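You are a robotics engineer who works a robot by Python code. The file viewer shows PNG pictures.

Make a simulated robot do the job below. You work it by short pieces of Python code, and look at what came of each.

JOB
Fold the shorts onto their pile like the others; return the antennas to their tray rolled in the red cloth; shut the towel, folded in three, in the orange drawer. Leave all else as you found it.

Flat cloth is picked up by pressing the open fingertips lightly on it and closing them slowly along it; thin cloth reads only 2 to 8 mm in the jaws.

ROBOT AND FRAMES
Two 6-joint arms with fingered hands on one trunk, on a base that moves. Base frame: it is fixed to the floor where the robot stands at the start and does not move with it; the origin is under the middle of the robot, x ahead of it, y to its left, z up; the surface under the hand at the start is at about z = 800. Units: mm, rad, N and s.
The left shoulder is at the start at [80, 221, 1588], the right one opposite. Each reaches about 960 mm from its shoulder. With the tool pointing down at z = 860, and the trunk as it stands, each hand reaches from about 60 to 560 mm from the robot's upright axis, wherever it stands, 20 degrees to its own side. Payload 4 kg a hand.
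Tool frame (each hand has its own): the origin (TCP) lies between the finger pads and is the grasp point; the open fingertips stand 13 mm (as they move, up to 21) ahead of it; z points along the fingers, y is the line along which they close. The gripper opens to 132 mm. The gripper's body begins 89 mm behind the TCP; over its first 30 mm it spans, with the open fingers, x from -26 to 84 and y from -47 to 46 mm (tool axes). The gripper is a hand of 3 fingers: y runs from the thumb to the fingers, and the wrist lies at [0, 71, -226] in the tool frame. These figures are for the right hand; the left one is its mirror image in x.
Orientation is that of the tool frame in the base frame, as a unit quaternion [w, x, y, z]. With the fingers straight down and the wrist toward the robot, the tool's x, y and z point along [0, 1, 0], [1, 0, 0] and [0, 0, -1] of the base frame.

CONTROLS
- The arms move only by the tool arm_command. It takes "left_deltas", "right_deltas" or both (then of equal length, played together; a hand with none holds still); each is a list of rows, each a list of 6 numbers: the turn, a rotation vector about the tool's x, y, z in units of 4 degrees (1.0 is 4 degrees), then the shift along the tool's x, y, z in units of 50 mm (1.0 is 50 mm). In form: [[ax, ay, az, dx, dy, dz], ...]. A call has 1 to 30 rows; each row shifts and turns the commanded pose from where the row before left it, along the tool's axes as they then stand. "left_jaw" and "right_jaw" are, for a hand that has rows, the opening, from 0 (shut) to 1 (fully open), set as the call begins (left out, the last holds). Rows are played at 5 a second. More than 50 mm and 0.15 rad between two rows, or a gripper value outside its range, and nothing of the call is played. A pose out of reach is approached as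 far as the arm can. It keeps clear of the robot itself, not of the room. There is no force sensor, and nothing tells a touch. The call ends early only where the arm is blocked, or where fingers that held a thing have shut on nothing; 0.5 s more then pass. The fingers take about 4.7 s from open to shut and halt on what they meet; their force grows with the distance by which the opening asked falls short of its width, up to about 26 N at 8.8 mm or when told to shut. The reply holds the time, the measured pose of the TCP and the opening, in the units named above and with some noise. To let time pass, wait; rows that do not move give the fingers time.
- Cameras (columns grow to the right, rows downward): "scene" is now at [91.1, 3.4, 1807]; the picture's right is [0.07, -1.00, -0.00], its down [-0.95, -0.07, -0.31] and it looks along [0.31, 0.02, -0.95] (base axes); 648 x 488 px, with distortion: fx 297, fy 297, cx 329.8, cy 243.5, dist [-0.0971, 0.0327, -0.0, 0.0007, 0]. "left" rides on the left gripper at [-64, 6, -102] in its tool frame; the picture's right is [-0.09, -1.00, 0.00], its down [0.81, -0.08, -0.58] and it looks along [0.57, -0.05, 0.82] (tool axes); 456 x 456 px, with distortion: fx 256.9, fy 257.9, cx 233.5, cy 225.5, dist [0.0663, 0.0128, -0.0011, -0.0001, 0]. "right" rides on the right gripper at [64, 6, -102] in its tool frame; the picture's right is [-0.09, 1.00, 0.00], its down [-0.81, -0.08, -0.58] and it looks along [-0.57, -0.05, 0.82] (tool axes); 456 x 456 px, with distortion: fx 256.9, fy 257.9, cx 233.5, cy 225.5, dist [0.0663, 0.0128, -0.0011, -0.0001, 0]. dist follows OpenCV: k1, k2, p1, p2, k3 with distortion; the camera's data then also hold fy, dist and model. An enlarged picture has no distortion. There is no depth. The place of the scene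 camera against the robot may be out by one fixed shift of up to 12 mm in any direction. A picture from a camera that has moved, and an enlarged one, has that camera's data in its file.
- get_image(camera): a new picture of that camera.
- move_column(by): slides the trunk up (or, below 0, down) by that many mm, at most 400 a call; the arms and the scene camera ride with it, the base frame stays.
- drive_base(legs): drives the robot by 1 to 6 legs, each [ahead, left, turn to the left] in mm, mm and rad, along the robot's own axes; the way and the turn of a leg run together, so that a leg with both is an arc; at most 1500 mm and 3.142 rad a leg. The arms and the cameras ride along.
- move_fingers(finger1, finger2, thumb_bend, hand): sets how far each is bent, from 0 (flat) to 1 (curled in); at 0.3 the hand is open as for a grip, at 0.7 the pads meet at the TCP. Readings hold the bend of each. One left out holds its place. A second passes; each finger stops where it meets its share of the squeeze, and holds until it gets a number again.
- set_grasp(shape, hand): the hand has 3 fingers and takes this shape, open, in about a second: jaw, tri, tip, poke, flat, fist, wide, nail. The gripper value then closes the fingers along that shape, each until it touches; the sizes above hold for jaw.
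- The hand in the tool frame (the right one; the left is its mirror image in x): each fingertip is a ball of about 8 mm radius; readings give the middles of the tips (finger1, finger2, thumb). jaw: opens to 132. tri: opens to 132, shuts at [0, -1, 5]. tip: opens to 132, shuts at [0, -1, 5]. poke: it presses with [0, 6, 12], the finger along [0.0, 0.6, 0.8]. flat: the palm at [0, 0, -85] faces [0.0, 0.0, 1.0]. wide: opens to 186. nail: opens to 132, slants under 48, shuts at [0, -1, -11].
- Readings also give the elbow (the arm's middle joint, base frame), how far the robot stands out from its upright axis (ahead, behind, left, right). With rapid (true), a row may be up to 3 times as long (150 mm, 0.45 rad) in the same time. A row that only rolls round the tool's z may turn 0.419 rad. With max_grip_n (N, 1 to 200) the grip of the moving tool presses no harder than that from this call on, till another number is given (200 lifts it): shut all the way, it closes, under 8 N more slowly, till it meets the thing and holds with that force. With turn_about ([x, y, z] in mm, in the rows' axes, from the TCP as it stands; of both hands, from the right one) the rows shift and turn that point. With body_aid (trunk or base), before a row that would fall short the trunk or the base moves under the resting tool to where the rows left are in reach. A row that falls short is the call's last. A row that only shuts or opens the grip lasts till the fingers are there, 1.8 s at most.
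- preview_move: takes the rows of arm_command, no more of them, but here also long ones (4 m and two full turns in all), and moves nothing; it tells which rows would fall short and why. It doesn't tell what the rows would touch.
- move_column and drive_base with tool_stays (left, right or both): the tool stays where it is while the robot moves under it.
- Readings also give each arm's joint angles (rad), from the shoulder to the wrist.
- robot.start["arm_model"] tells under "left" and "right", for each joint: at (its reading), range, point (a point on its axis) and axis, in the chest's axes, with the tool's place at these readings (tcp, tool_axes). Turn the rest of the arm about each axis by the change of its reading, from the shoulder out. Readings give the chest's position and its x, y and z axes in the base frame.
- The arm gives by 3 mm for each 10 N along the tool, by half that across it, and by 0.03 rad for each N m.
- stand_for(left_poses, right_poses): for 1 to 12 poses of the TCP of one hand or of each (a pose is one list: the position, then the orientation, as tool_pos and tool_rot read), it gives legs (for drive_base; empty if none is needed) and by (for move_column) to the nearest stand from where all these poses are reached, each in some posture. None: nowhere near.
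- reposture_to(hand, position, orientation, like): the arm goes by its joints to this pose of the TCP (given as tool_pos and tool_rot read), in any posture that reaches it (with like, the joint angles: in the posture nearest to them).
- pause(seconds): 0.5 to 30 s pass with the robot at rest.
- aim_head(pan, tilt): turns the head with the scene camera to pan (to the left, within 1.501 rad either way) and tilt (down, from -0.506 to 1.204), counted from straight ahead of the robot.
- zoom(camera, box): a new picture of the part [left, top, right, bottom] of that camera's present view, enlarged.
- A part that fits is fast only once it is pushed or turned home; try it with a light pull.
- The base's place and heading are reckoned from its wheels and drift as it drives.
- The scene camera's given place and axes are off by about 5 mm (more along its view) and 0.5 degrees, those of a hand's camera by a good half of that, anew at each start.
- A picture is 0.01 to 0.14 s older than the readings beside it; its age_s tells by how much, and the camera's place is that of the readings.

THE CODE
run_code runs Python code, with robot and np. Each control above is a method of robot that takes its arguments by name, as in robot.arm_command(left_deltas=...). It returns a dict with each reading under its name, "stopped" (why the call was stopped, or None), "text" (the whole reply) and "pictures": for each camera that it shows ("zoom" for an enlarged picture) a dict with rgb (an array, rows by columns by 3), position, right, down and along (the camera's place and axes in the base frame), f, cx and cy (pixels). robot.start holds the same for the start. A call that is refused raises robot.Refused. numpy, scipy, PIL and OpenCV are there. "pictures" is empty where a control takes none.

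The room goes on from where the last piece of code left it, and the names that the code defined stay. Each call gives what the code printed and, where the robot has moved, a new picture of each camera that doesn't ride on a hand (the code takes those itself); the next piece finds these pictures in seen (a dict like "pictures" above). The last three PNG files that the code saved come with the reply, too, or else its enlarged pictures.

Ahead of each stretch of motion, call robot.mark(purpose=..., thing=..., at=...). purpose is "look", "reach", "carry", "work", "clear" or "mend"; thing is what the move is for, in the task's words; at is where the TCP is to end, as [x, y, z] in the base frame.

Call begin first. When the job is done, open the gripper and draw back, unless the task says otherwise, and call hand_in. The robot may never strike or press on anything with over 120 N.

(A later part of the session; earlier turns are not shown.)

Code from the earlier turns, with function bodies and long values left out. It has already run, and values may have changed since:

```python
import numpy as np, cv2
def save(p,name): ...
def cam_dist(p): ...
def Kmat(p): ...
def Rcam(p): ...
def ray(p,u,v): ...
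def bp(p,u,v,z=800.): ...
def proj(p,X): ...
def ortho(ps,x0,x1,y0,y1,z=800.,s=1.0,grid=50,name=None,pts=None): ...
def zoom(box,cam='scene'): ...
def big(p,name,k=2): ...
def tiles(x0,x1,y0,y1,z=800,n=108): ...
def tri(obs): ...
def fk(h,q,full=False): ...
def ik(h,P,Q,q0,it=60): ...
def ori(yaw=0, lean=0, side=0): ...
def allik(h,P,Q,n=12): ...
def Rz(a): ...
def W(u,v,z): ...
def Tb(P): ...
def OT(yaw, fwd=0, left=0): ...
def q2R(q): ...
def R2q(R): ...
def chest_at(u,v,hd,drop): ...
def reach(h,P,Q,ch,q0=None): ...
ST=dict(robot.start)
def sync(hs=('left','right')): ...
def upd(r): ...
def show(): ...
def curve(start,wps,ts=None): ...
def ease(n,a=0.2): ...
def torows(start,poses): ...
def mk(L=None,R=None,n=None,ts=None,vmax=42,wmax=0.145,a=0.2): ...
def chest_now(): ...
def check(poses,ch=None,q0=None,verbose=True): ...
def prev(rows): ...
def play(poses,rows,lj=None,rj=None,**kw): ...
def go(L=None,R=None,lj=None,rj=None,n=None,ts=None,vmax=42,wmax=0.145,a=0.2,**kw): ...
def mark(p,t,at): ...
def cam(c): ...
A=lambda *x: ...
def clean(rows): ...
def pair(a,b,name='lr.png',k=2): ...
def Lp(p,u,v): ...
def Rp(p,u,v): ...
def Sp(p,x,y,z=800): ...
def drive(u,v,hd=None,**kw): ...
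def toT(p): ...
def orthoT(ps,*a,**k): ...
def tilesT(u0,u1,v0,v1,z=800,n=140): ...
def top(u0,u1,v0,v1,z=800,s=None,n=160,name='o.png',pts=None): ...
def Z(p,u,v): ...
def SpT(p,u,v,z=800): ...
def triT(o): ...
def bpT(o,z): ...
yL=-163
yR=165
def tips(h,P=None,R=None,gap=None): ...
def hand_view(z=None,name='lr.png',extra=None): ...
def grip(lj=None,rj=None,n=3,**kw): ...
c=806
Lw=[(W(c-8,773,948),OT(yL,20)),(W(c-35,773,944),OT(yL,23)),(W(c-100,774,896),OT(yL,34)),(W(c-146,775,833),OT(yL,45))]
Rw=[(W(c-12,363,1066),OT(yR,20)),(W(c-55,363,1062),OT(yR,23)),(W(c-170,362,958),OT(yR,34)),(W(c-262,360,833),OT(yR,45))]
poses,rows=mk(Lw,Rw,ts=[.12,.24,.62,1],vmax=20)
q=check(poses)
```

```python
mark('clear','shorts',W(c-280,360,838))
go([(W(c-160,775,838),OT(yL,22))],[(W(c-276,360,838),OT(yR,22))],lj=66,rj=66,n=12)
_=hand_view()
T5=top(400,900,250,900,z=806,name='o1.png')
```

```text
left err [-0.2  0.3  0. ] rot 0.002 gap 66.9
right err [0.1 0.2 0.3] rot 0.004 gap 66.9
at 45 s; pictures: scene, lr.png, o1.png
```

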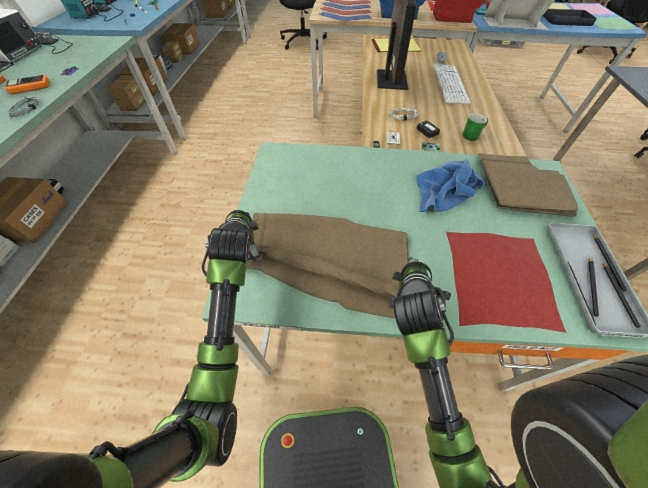

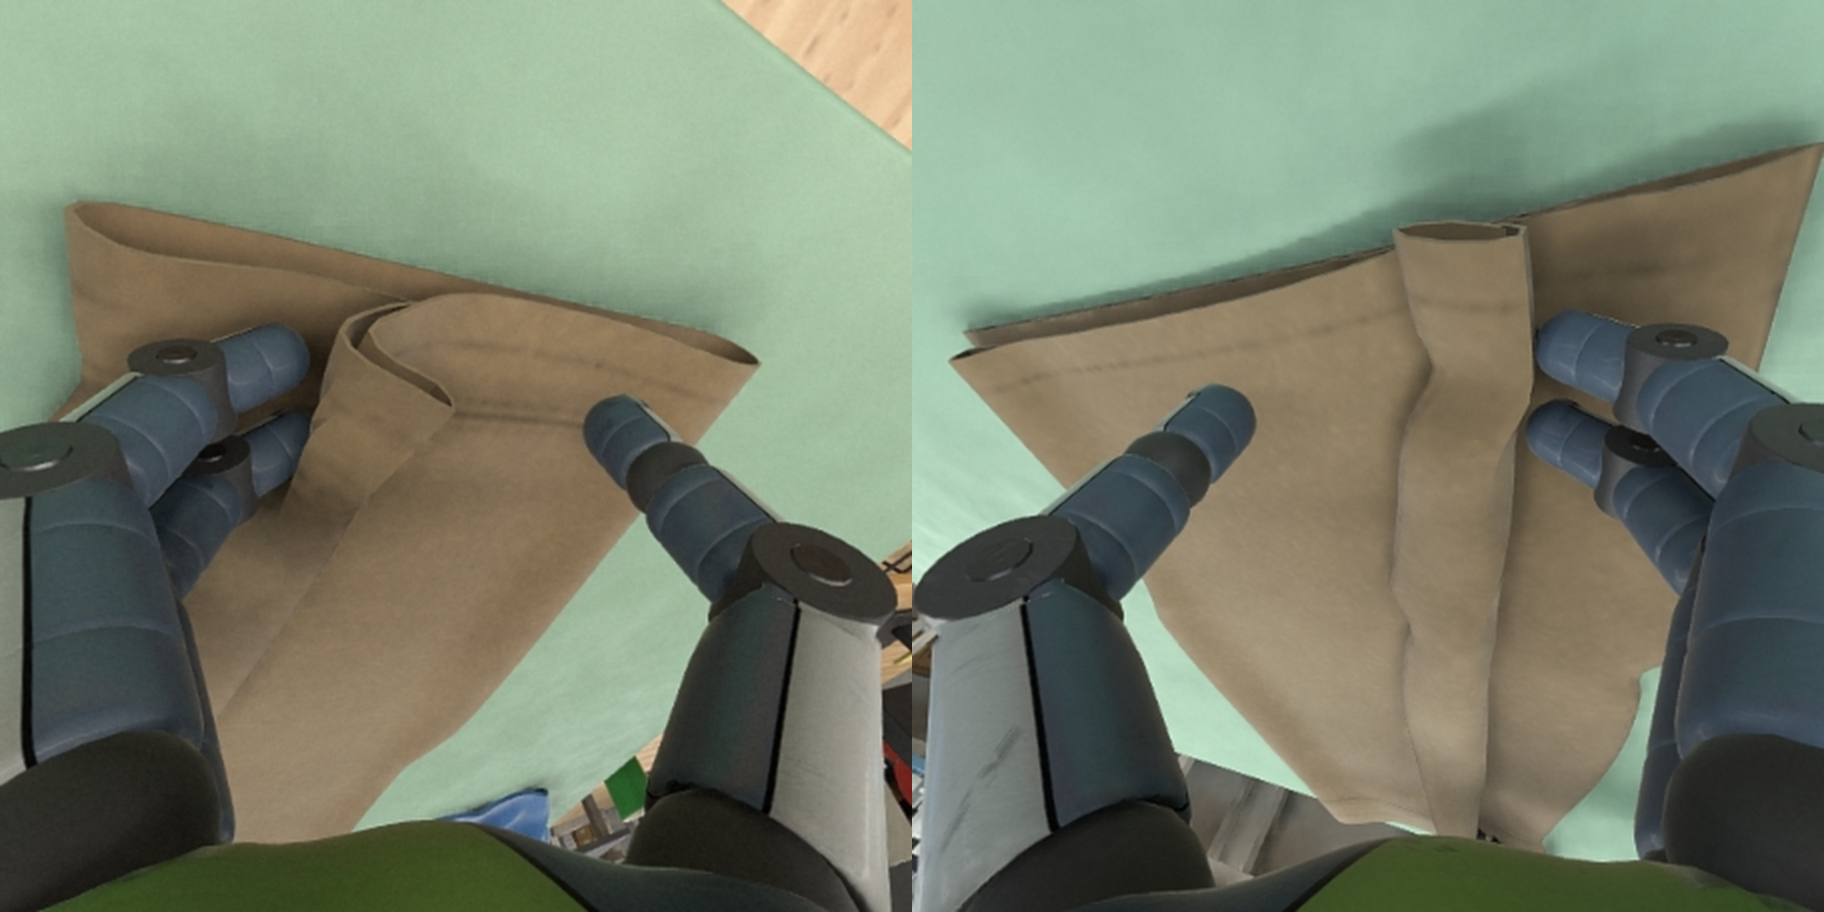

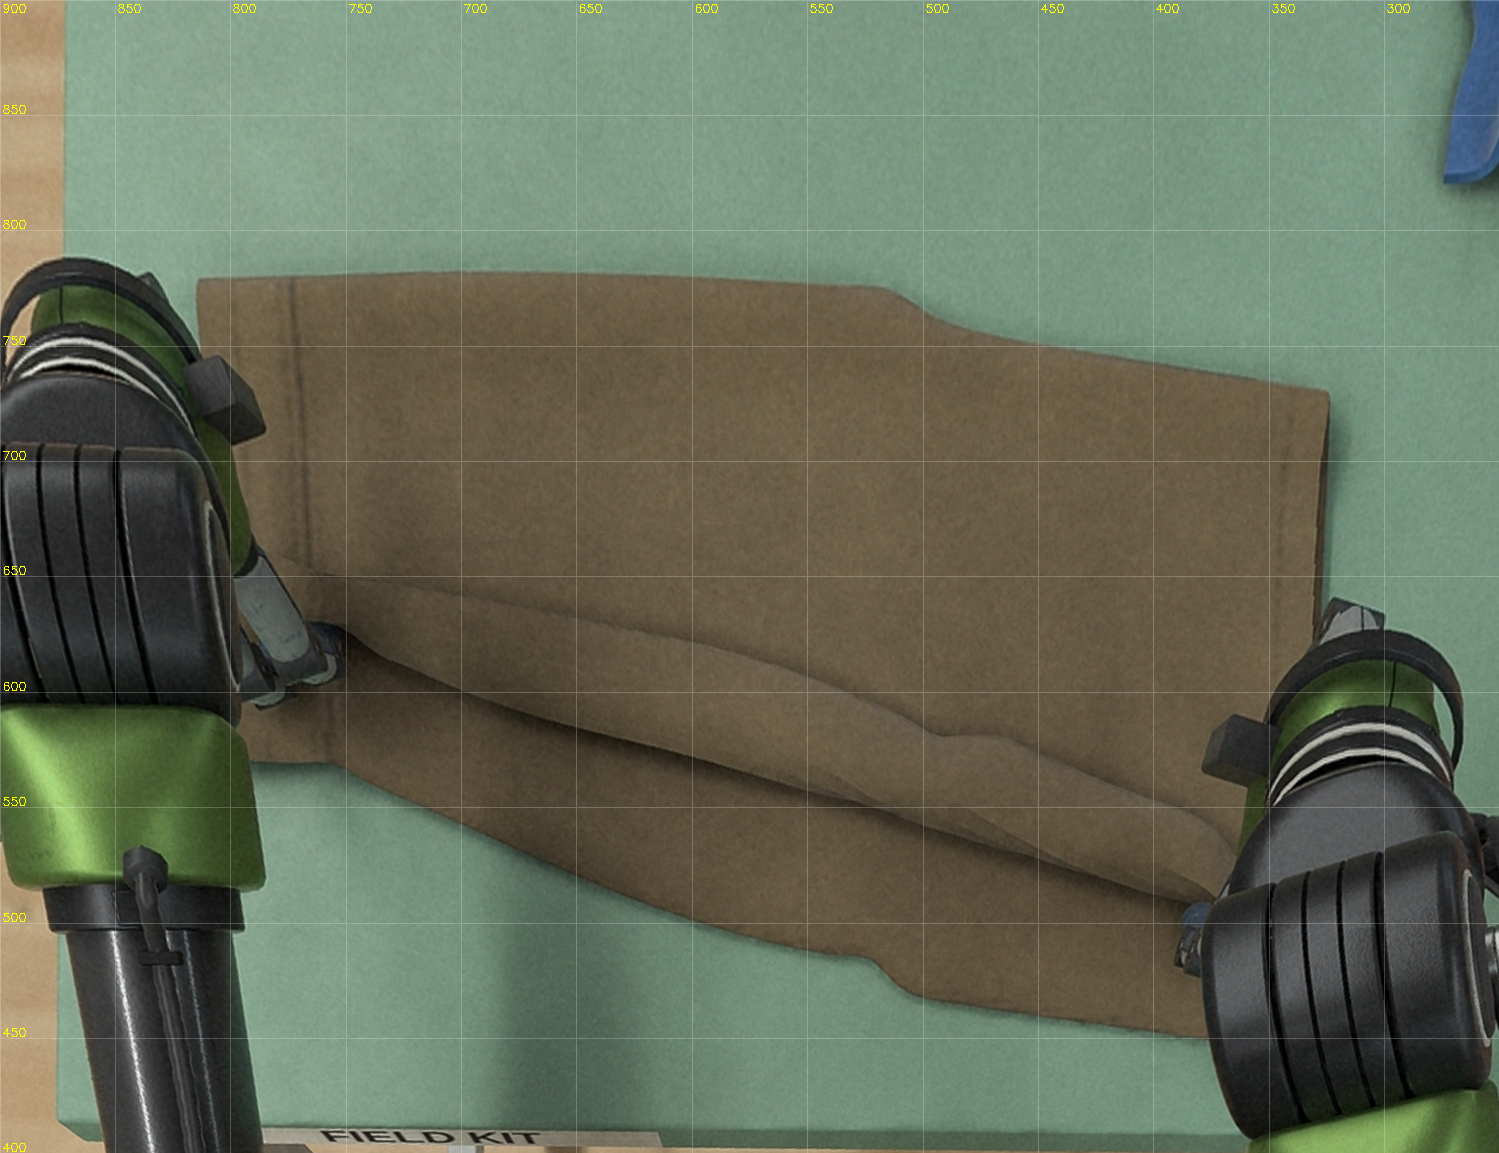

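```python
L5=cam('left');R5=cam('right')
def atv(o,v):
    p=toT(o[0]); d=ray(p,o[1],o[2]); c0=p['position']; return (c0+d*(v-c0[1])/d[1]).round(1)
for nm,uv in dict(flap=(455,410),loop=(338,328),fold=(760,365),near=(66,208),mid=(470,293)).items(): print('L',nm,atv(Lp(L5,*uv),802),atv(Lp(L5,*uv),808))
for nm,uv in dict(flap=(1395,231),loop=(1527,229),inner=(950,359),inner2=(965,332),near=(1822,144),mid=(1250,295)).items(): print('R',nm,atv(Rp(R5,*uv),325),atv(Rp(R5,*uv),330))
print(triT([Rp(R5,1822,144),Rp(R5,1822,144)]) if 0 else '', triT([Rp(R5,950,359),SpT(T5[0],730,324,806)]),triT([Lp(L5,760,365),SpT(T5[0],778,814,806)]))
print(triT([Rp(R5,1393,588),SpT(T5[0],580,465,806)]),triT([Rp(R5,1410,625),SpT(T5[0],581,495,806)]))
print(Tb(tips('left').T).T.round(0),Tb(tips('right').T).T.round(0))
z=zoom([240,215,420,330]); big(z,'z.png')
```

```text
L flap [618.7 802.  873.7] [612.7 808.  882.9]
L loop [606.2 802.  856.7] [602.5 808.  869. ]
L fold [746.  802.  827.3] [716.7 808.  845. ]
L near [575.1 802.  839.4] [577.1 808.  854.8]
L mid [639.6 802.  828.7] [629.8 808.  846.1]
R flap [521.3 325.  817. ] [531.2 330.  795.9]
R loop [489.8 325.  839.4] [493.4 330.  822.6]
R inner [696.1 325.  827.4] [740.3 330.  808.3]
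R inner2 [753.1 325.  789.9] [808.5 330.  763.4]
R near [456.5 325.  839.6] [453.7 330.  822.9]
R mid [550.4 325.  835.3] [565.9 330.  817.8]
 (array([721.2, 327.4, 816.8]), [0.4, 0.4]) (array([756.9, 802.7, 825. ]), [4.5, 4.5])
(array([577.8, 465.3, 809.6]), [0.1, 0.1]) (array([580.4, 495. , 807.8]), [0.4, 0.4])
[[607. 775. 816.]
 [614. 751. 820.]
 [684. 788. 849.]] [[492. 360. 817.]
 [497. 382. 819.]
 [569. 349. 850.]]
at 45 s; pictures: z.png
```

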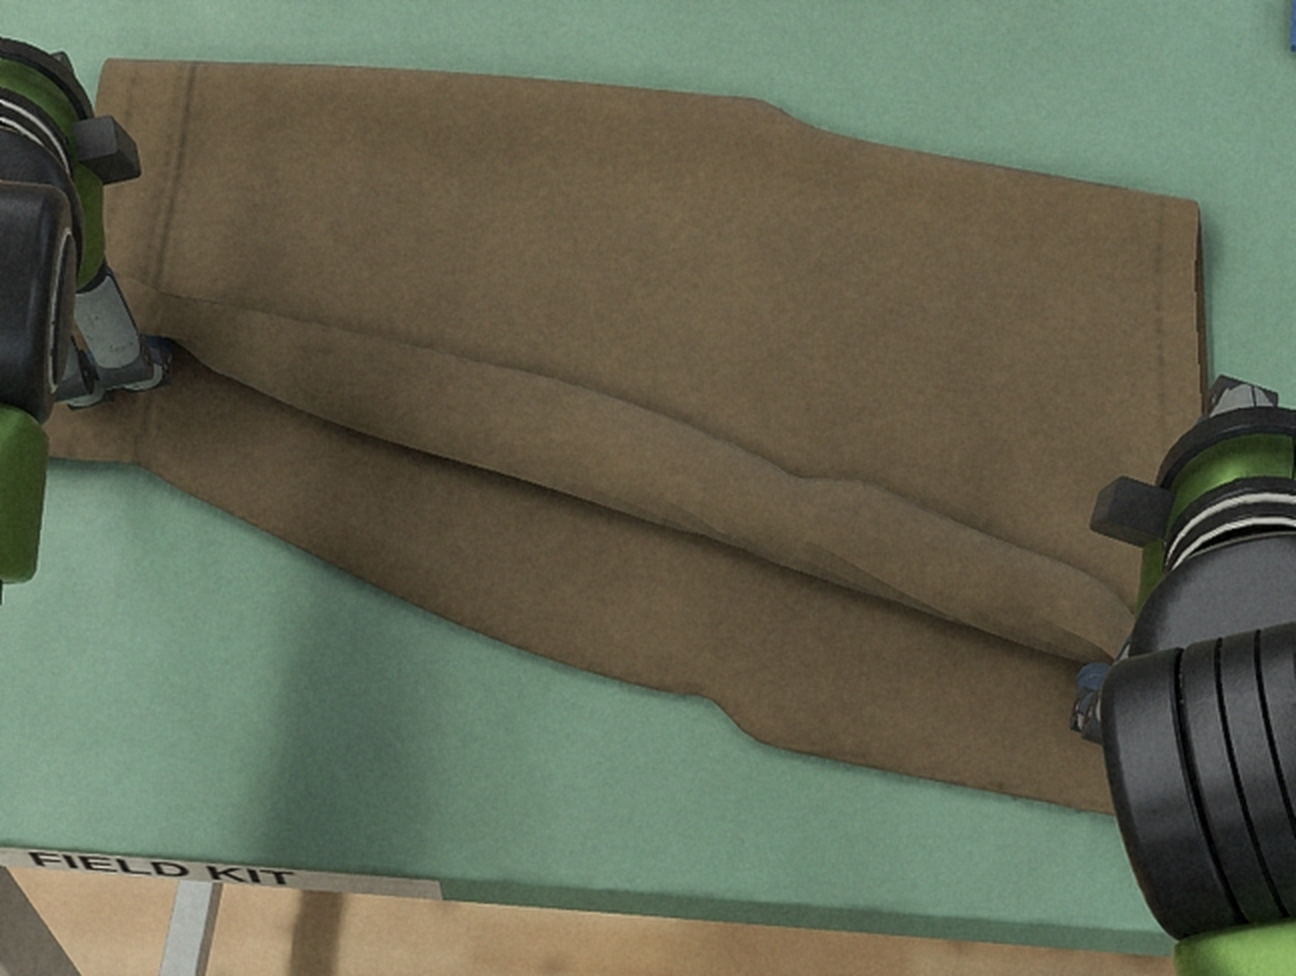

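```python
def bytip(h,u,v,zb,R,k=2,gap=None):
    t=np.array(ST[h+'_fingertips'][k]); return (W(u,v,zb+8)-R@t,R)
RL=OT(-165,-9); RR=OT(165,-9)
Lw=[(W(635,740,852),OT(-164,5)),bytip('left',657,700,824,RL),bytip('left',650,697,812,RL),bytip('left',600,695,813,RL),bytip('left',555,692,818,RL),bytip('left',520,690,845,RL)]
Rw=[(W(545,400,852),OT(165,5)),bytip('right',588,432,822,RR),bytip('right',581,435,810,RR),bytip('right',530,437,812,RR),bytip('right',482,440,817,RR),bytip('right',455,442,845,RR)]
poses,rows=mk(Lw,Rw,ts=[.17,.33,.42,.66,.88,1],n=30,a=.08); q=check(poses)
print(np.abs(np.vstack(list(rows.values()))).max(0)); print(clean(rows))
```

```text
left n 30 maxerr 0.1 bad [] margins [1.45 1.26 0.46 2.58 0.28 0.17] maxstep 0.09 min|j6| 0.95 elbow/wrist z [ 922. 1027.] end [-0.41  0.11  0.    2.1  -0.28 -1.73 -2.78]
right n 30 maxerr 0.1 bad [] margins [1.42 0.8  0.17 2.36 0.14 0.37] maxstep 0.11 min|j6| 1.04 elbow/wrist z [ 913. 1027.] end [-0.44 -0.16  0.    2.4  -0.46 -1.87 -2.48]
[0.85429761 0.25119599 0.05500182 0.2568516  0.23061272 0.15961473]
True
at 45 s; pictures: scene
```

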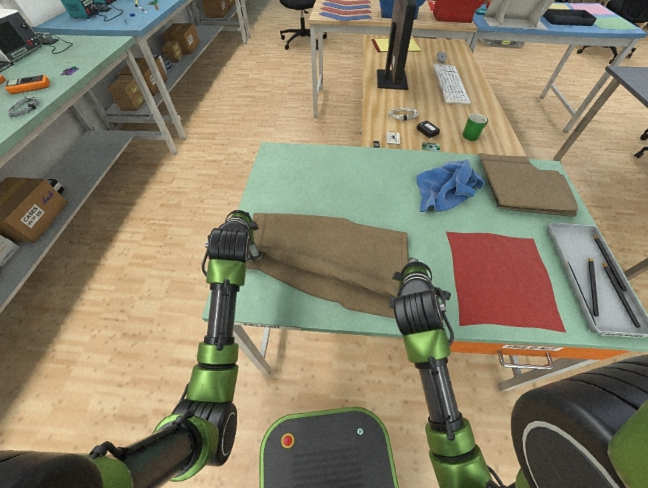

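```python
mark('mend','shorts',Rw[2][0])
go(Lw[:2],Rw[:2],n=11,ts=[.5,1])
L6,R6=hand_view(806)
```

```text
left err [-0.8  0.8 -0.2] rot 0.005 gap 66.4
right err [-0.   0.2  0.3] rot 0.004 gap 66.6
at 48 s; pictures: scene, lr.png
```

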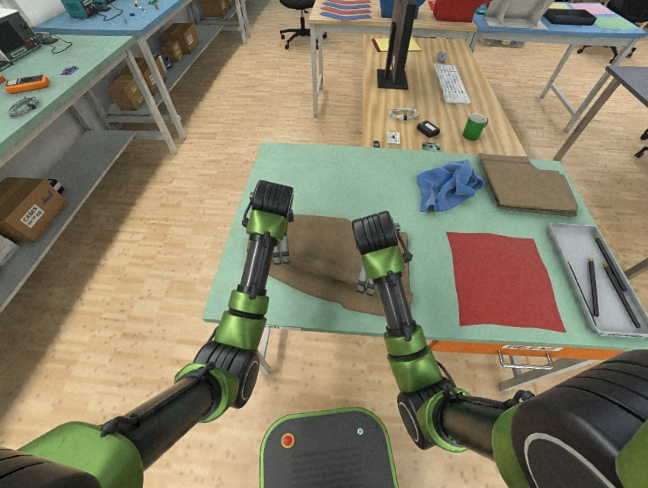

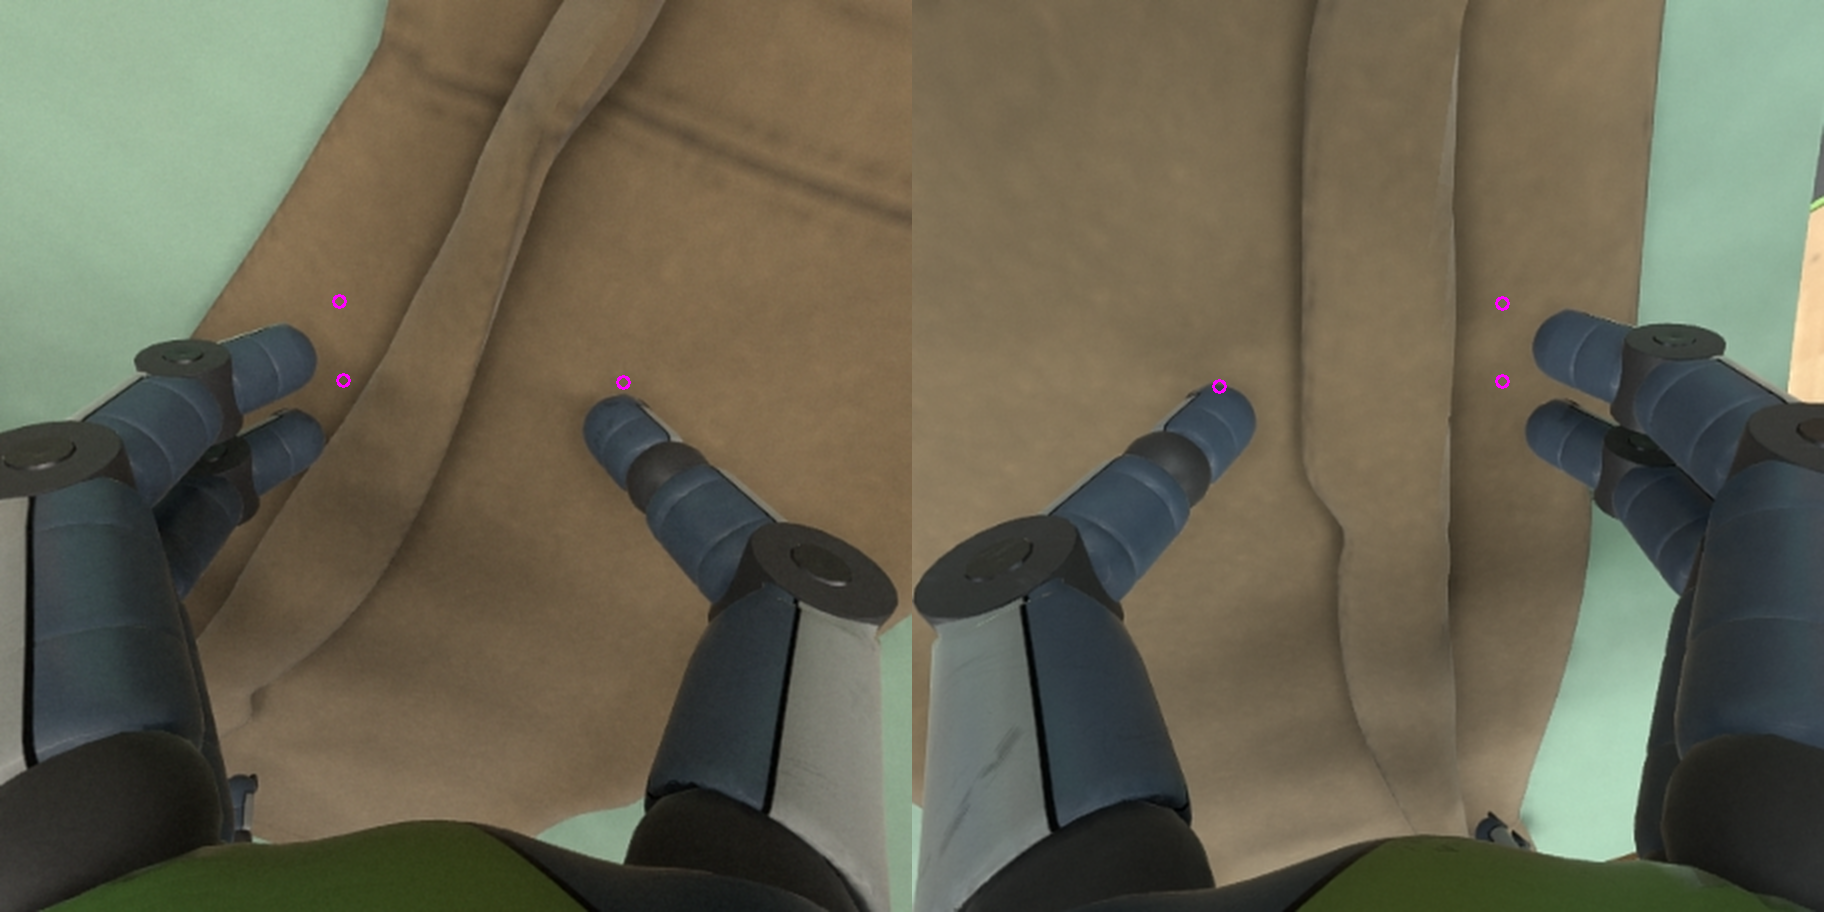

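```python
print(triT([Rp(R6,1342,532),Lp(L6,253,694)]), triT([Rp(R6,1342,532),Rp(R5,1410,625)]))
Lw2=[bytip('left',645,697,813,RL),bytip('left',598,692,814,RL),bytip('left',552,686,819,RL),bytip('left',520,684,848,RL)]
Rw2=[bytip('right',580,435,810.5,RR),bytip('right',530,439,812,RR),bytip('right',482,444,817,RR),bytip('right',455,446,846,RR)]
go(Lw2,Rw2,ts=[.16,.5,.82,1],n=17,a=.1)
L7,R7=hand_view()
T5=top(350,900,250,900,z=806,name='o1.png')
```

```text
(array([576.6, 493.1, 811.7]), [0.2, 0.2]) (array([577.9, 493.1, 810.1]), [1.6, 1.6])
left err [-0.9  1.1 -0.5] rot 0.007 gap 66.4
right err [0.2 0.3 0.2] rot 0.006 gap 66.9
at 52 s; pictures: scene, lr.png, o1.png
```

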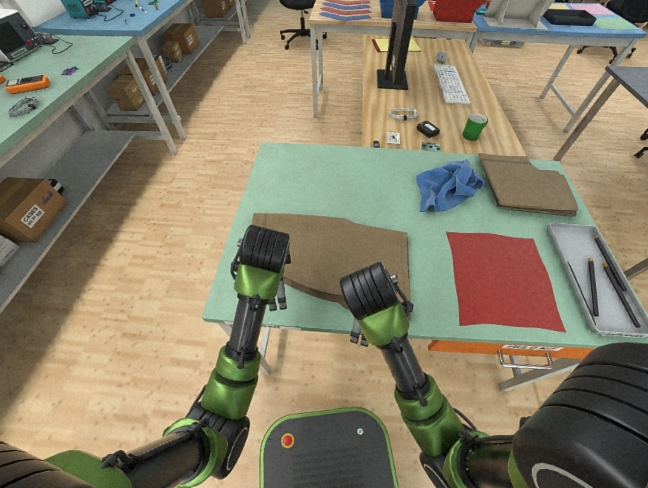

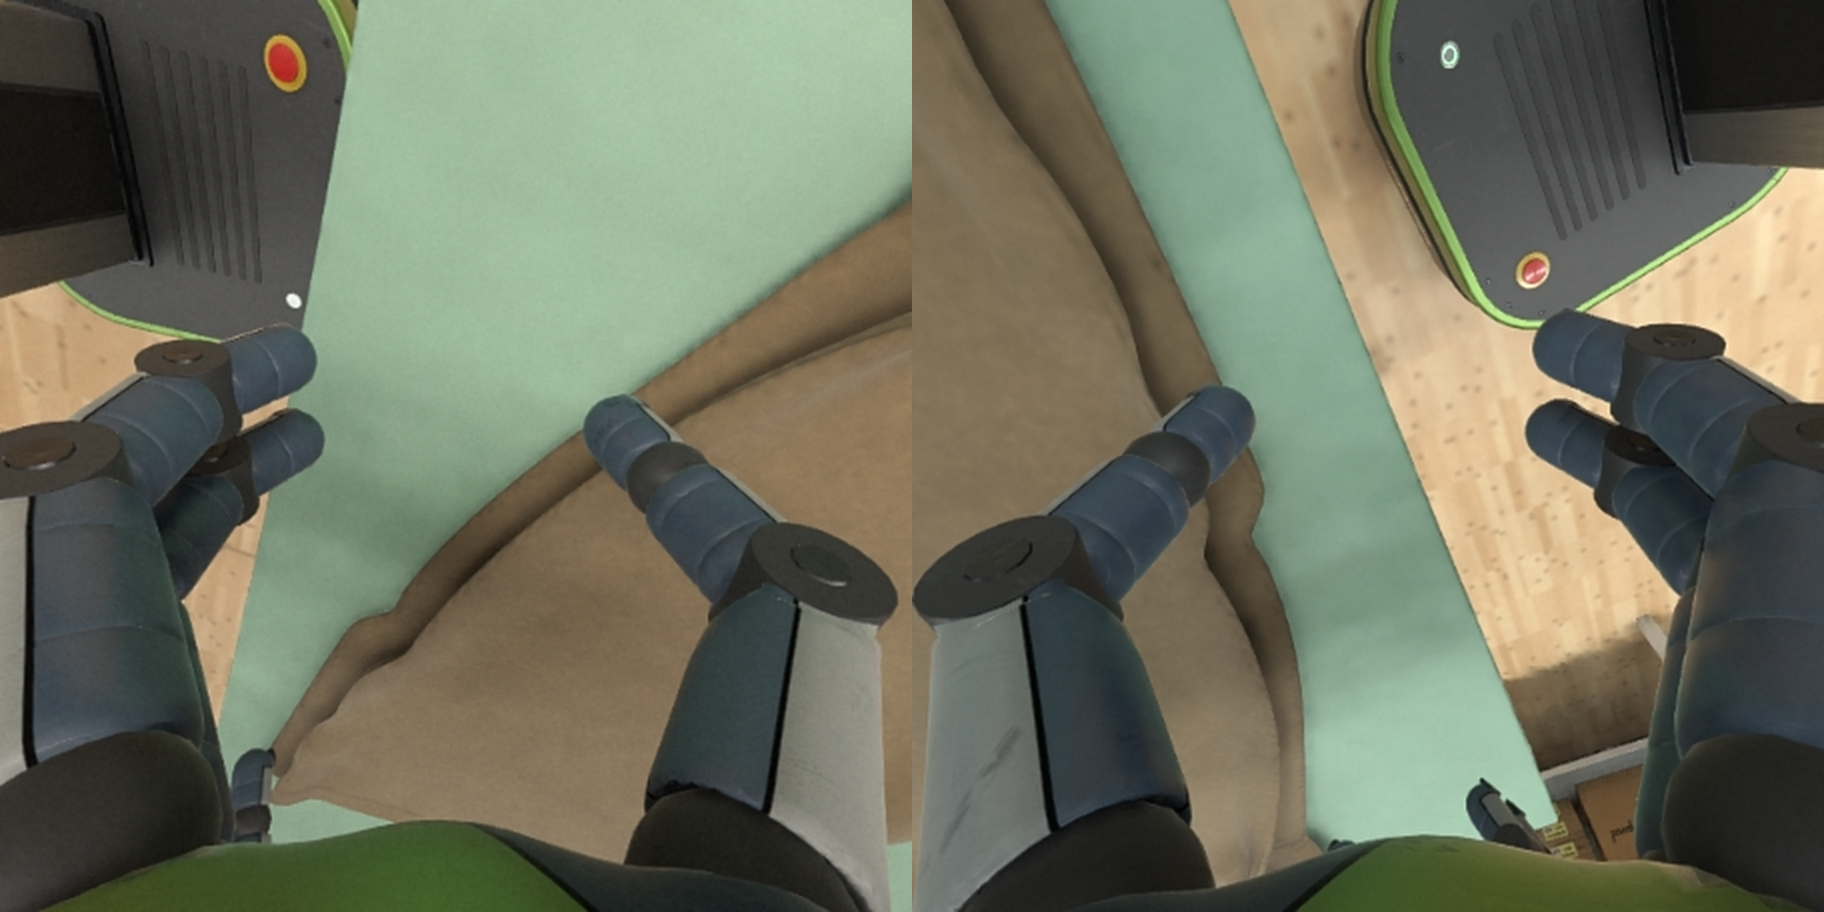

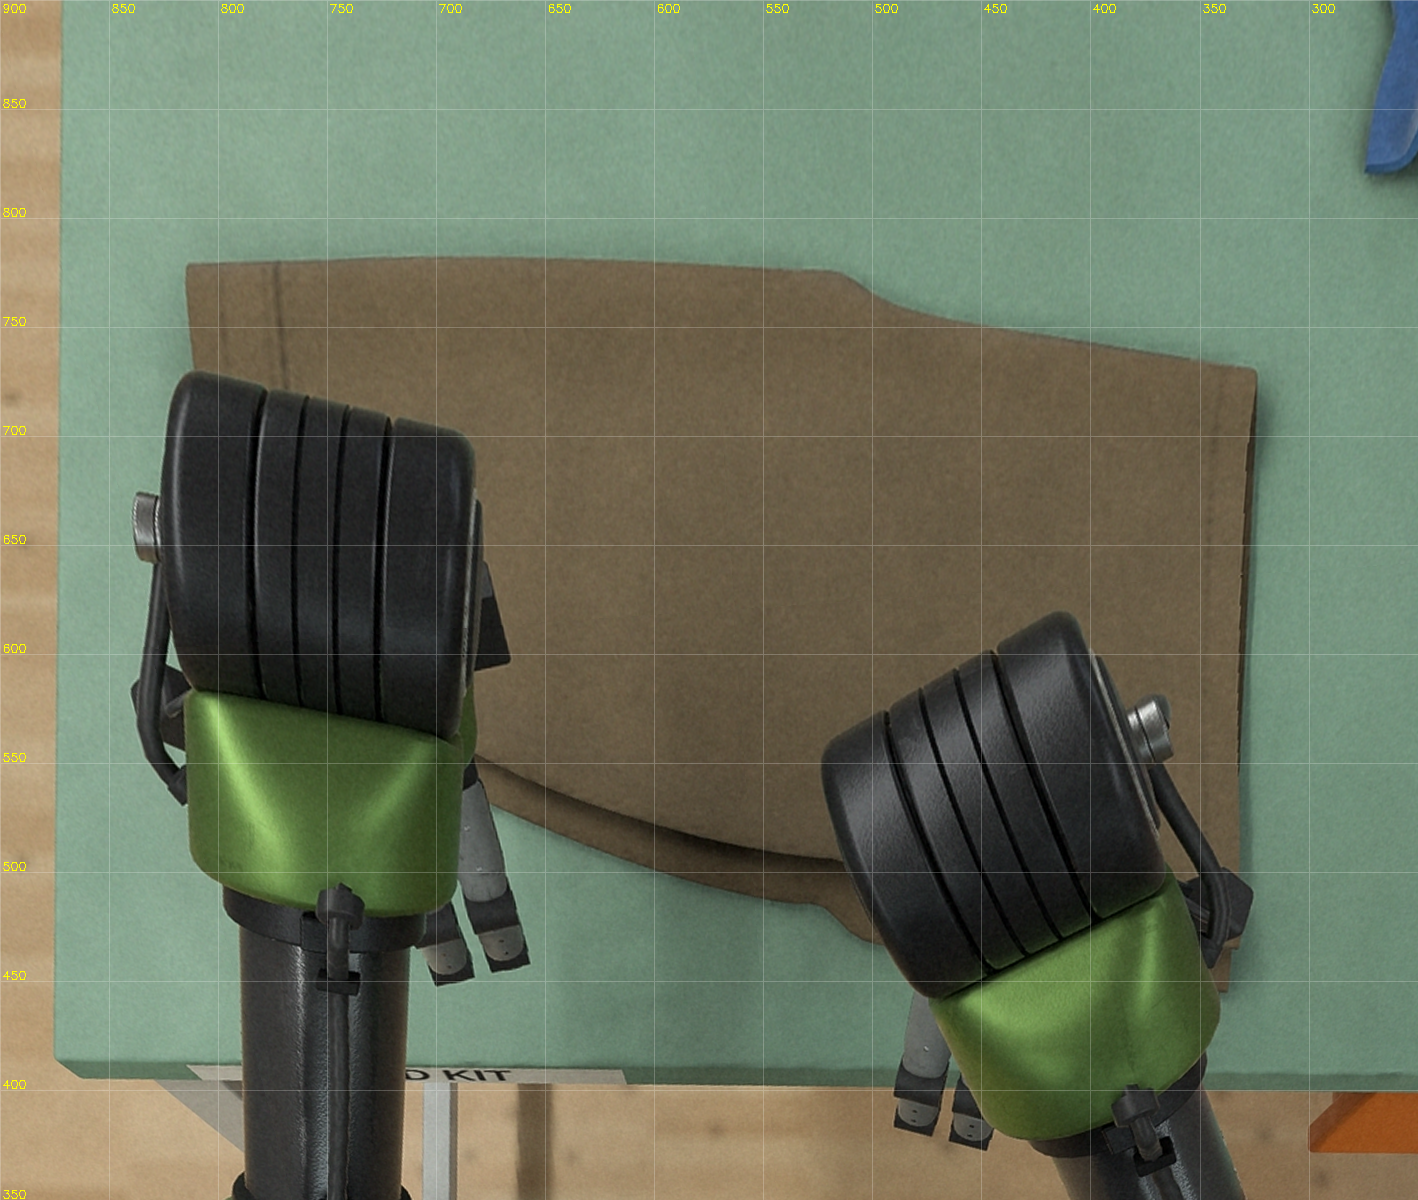

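```python
def line(h,f,n=12): return [f(s) for s in np.linspace(0,1,n)]
for st in [(47,509,10.9,297),(47,509,10.9,200),(110,570,0,260),(110,570,0,200)]:
    ch=chest_at(*st); print(st)
    for h,y0 in (('left',-185),('left',-175),('right',85),('right',100)):
        pp=line(h,lambda s:(W(630+55*s,565+25*s,818),OT(y0+90*s)))
        q0=[q for q in reach(h,*pp[6],ch) if q[5]<0]
        if not q0: print(h,y0,'none'); continue
        print(y0,end=' '); check({h:pp},ch,{h:q0[0]})
```

```text
(47, 509, 10.9, 297)
-185 left n 12 maxerr 0.0 bad [] margins [1.29 1.4  0.88 2.16 0.18 0.11] maxstep 0.15 min|j6| 1.27 elbow/wrist z [ 954. 1044.] end [-0.55  0.76  0.    0.91 -0.69 -1.82 -1.43]
-175 left n 12 maxerr 0.0 bad [] margins [1.29 1.35 0.78 2.15 0.11 0.3 ] maxstep 0.14 min|j6| 1.31 elbow/wrist z [ 956. 1044.] end [-0.54  0.81  0.    0.82 -0.66 -1.89 -1.27]
85 right n 12 maxerr 80.9 bad [0, 1, 2] margins [1.42 1.59 1.11 2.13 0.   0.51] maxstep 0.14 min|j6| 1.34 elbow/wrist z [ 968. 1044.] end [-0.39  0.44  0.    1.46 -0.42 -1.34 -2.5 ]
100 right n 12 maxerr 29.9 bad [0] margins [1.42 1.56 1.06 2.13 0.   0.23] maxstep 0.15 min|j6| 1.26 elbow/wrist z [ 963. 1044.] end [-0.36  0.42  0.    1.5  -0.25 -1.26 -2.77]
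(47, 509, 10.9, 200)
-185 left n 12 maxerr 0.1 bad [] margins [1.29 1.28 0.34 2.16 0.49 0.16] maxstep 0.24 min|j6| 1.00 elbow/wrist z [1045. 1044.] end [-0.55  0.89  0.    0.38 -0.67 -1.51 -1.17]
-175 left n 12 maxerr 7.8 bad [11] margins [1.29 1.29 0.39 2.16 0.39 0.39] maxstep 0.21 min|j6| 1.05 elbow/wrist z [1047. 1044.] end [-0.54  0.87  0.    0.42 -0.62 -1.62 -1.06]
85 right n 12 maxerr 0.0 bad [] margins [1.42 1.57 0.96 2.17 0.02 0.63] maxstep 0.15 min|j6| 1.10 elbow/wrist z [1060. 1044.] end [-0.39  0.42  0.    1.21 -0.46 -1.1  -2.37]
100 right n 12 maxerr 0.0 bad [] margins [1.41 1.54 1.05 2.16 0.13 0.31] maxstep 0.18 min|j6| 1.00 elbow/wrist z [1055. 1044.] end [-0.36  0.39  0.    1.26 -0.28 -1.   -2.69]
(110, 570, 0, 260)
-185 left n 12 maxerr 0.0 bad [] margins [1.31 1.29 0.79 2.14 0.02 0.3 ] maxstep 0.14 min|j6| 1.29 elbow/wrist z [ 962. 1044.] end [-0.51  0.49  0.    1.26 -0.7  -1.98 -1.37]
-175 left n 12 maxerr 23.5 bad [10, 11] margins [1.29 1.31 0.81 2.14 0.   0.48] maxstep 0.13 min|j6| 1.35 elbow/wrist z [ 964. 1044.] end [-0.5   0.53  0.    1.21 -0.66 -2.01 -1.21]
85 right n 12 maxerr 63.6 bad [0, 1, 2] margins [1.27 1.46 1.02 2.14 0.   0.48] maxstep 0.14 min|j6| 1.28 elbow/wrist z [ 983. 1044.] end [-0.54  0.31  0.    1.55 -0.4  -1.28 -2.52]
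100 right n 12 maxerr 11.7 bad [0] margins [1.26 1.44 0.98 2.14 0.   0.2 ] maxstep 0.16 min|j6| 1.21 elbow/wrist z [ 979. 1044.] end [-0.5   0.29  0.    1.58 -0.22 -1.21 -2.81]
(110, 570, 0, 200)
-185 left n 12 maxerr 0.0 bad [] margins [1.31 1.27 0.94 2.16 0.16 0.35] maxstep 0.16 min|j6| 1.12 elbow/wrist z [1020. 1044.] end [-0.51  0.5   0.    1.09 -0.66 -1.85 -1.25]
-175 left n 12 maxerr 0.0 bad [] margins [1.29 1.29 0.96 2.16 0.08 0.55] maxstep 0.14 min|j6| 1.19 elbow/wrist z [1021. 1044.] end [-0.5   0.53  0.    1.03 -0.61 -1.93 -1.1 ]
85 right n 12 maxerr 9.6 bad [0] margins [1.27 1.45 1.17 2.16 0.   0.55] maxstep 0.15 min|j6| 1.13 elbow/wrist z [1040. 1044.] end [-0.54  0.29  0.    1.4  -0.43 -1.13 -2.45]
100 right n 12 maxerr 0.0 bad [] margins [1.26 1.42 1.13 2.16 0.1  0.24] maxstep 0.18 min|j6| 1.04 elbow/wrist z [1036. 1044.] end [-0.5   0.27  0.    1.43 -0.24 -1.04 -2.76]
at 52 s; pictures: none, as the robot has not moved
```

```python
mark('reach','shorts',W(632,560,817))
Lw=[(W(560,620,880),OT(-175,-3)),(W(630,562,850),OT(-183)),(W(632,560,826),OT(-183)),(W(632,560,817),OT(-183))]
Rw=[(W(450,380,890),OT(165,0)),(W(500,300,905),OT(165,3)),(W(515,280,910),OT(165,3)),(W(520,275,910),OT(165,3))]
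poses,rows=mk(Lw,Rw,ts=[.35,.72,.88,1],n=15); check(poses)
if clean(rows): play(poses,rows,lj=132,rj=50)
_=hand_view()
```

```text
left n 15 maxerr 0.1 bad [] margins [1.32 1.29 0.47 2.58 0.27 0.15] maxstep 0.08 min|j6| 1.26 elbow/wrist z [ 924. 1043.] end [-0.55  0.39  0.    1.54 -0.21 -1.26 -2.84]
right n 15 maxerr 0.1 bad [] margins [1.43 0.93 0.04 2.4  0.14 0.01] maxstep 0.08 min|j6| 1.62 elbow/wrist z [ 913. 1100.] end [ 0.25 -0.08  0.    2.44 -0.12 -1.63 -2.99]
left err [-0.3  0.   0.7] rot 0.002 gap 131.3
right err [ 0.4 -0.6 -0.2] rot 0.003 gap 49.8
at 55 s; pictures: scene, lr.png
```

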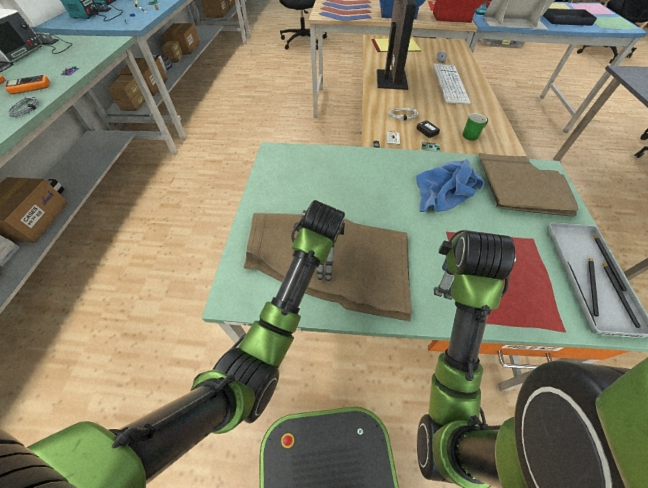

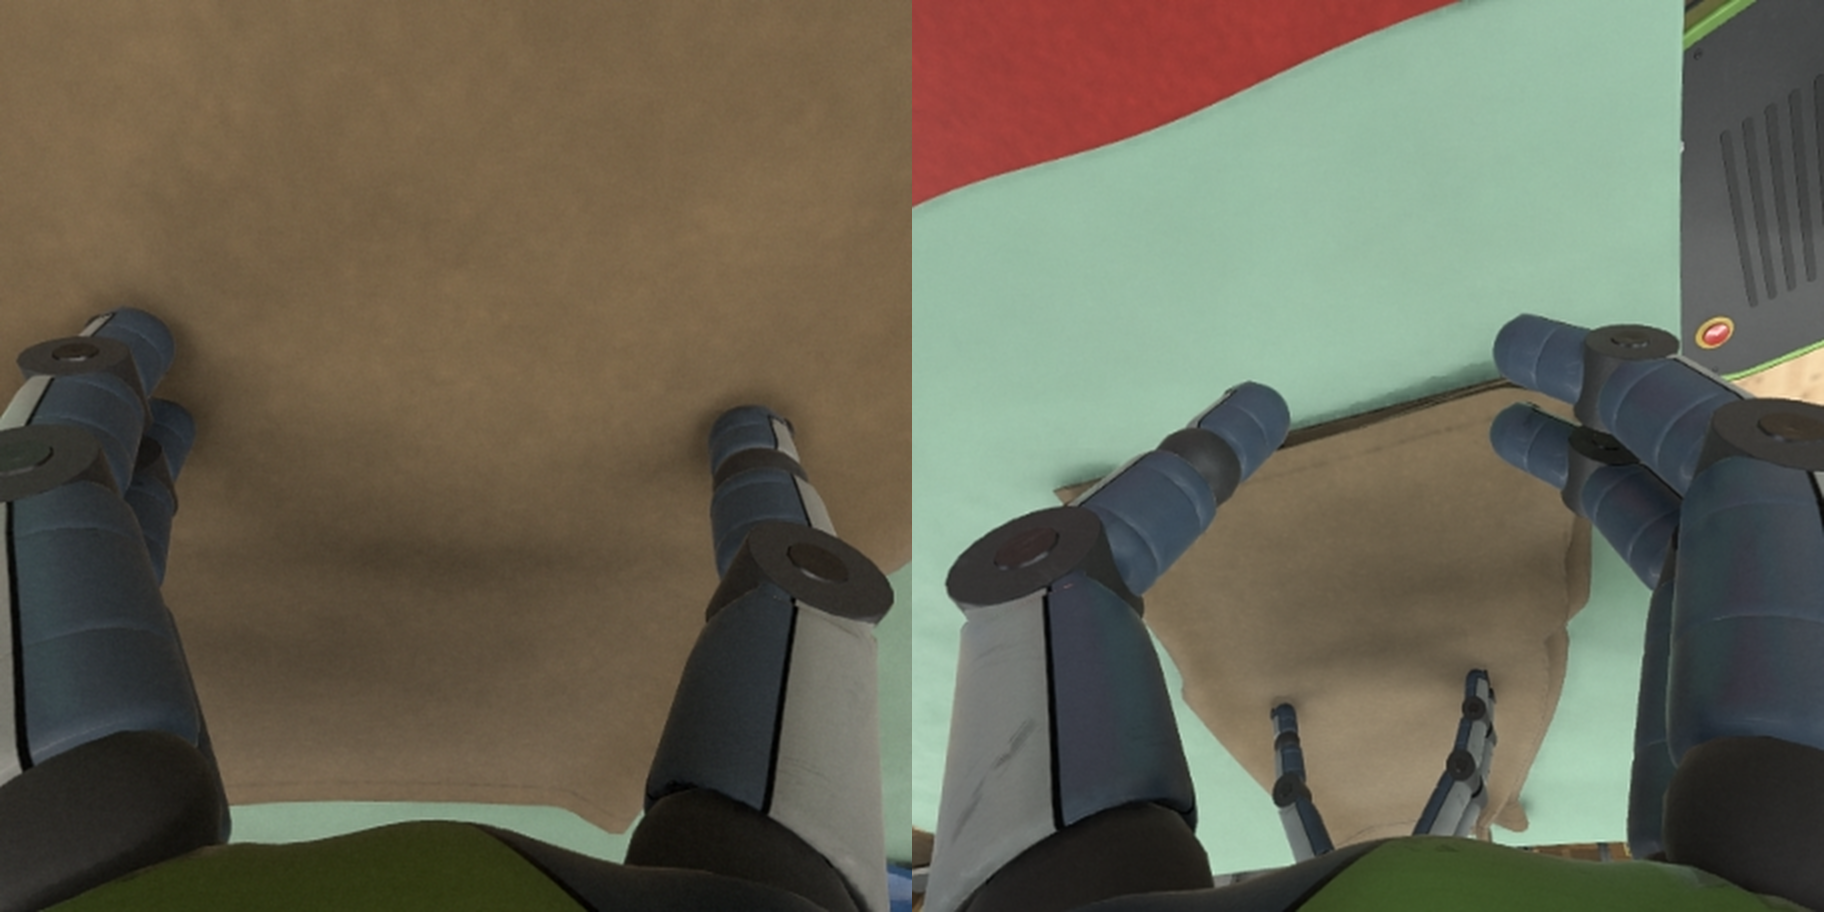

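```python
mark('work','shorts',W(688,595,815.5))
go([(W(632,560,815.5),OT(-183)),(W(660,583,815.5),OT(-145))],None,ts=[.15,1],n=12)
_=hand_view()
T5=top(380,1000,200,900,z=804,name='o1.png')
```

```text
left err [-0.9 -0.5  1.4] rot 0.007 gap 131.6
at 58 s; pictures: scene, lr.png, o1.png
```

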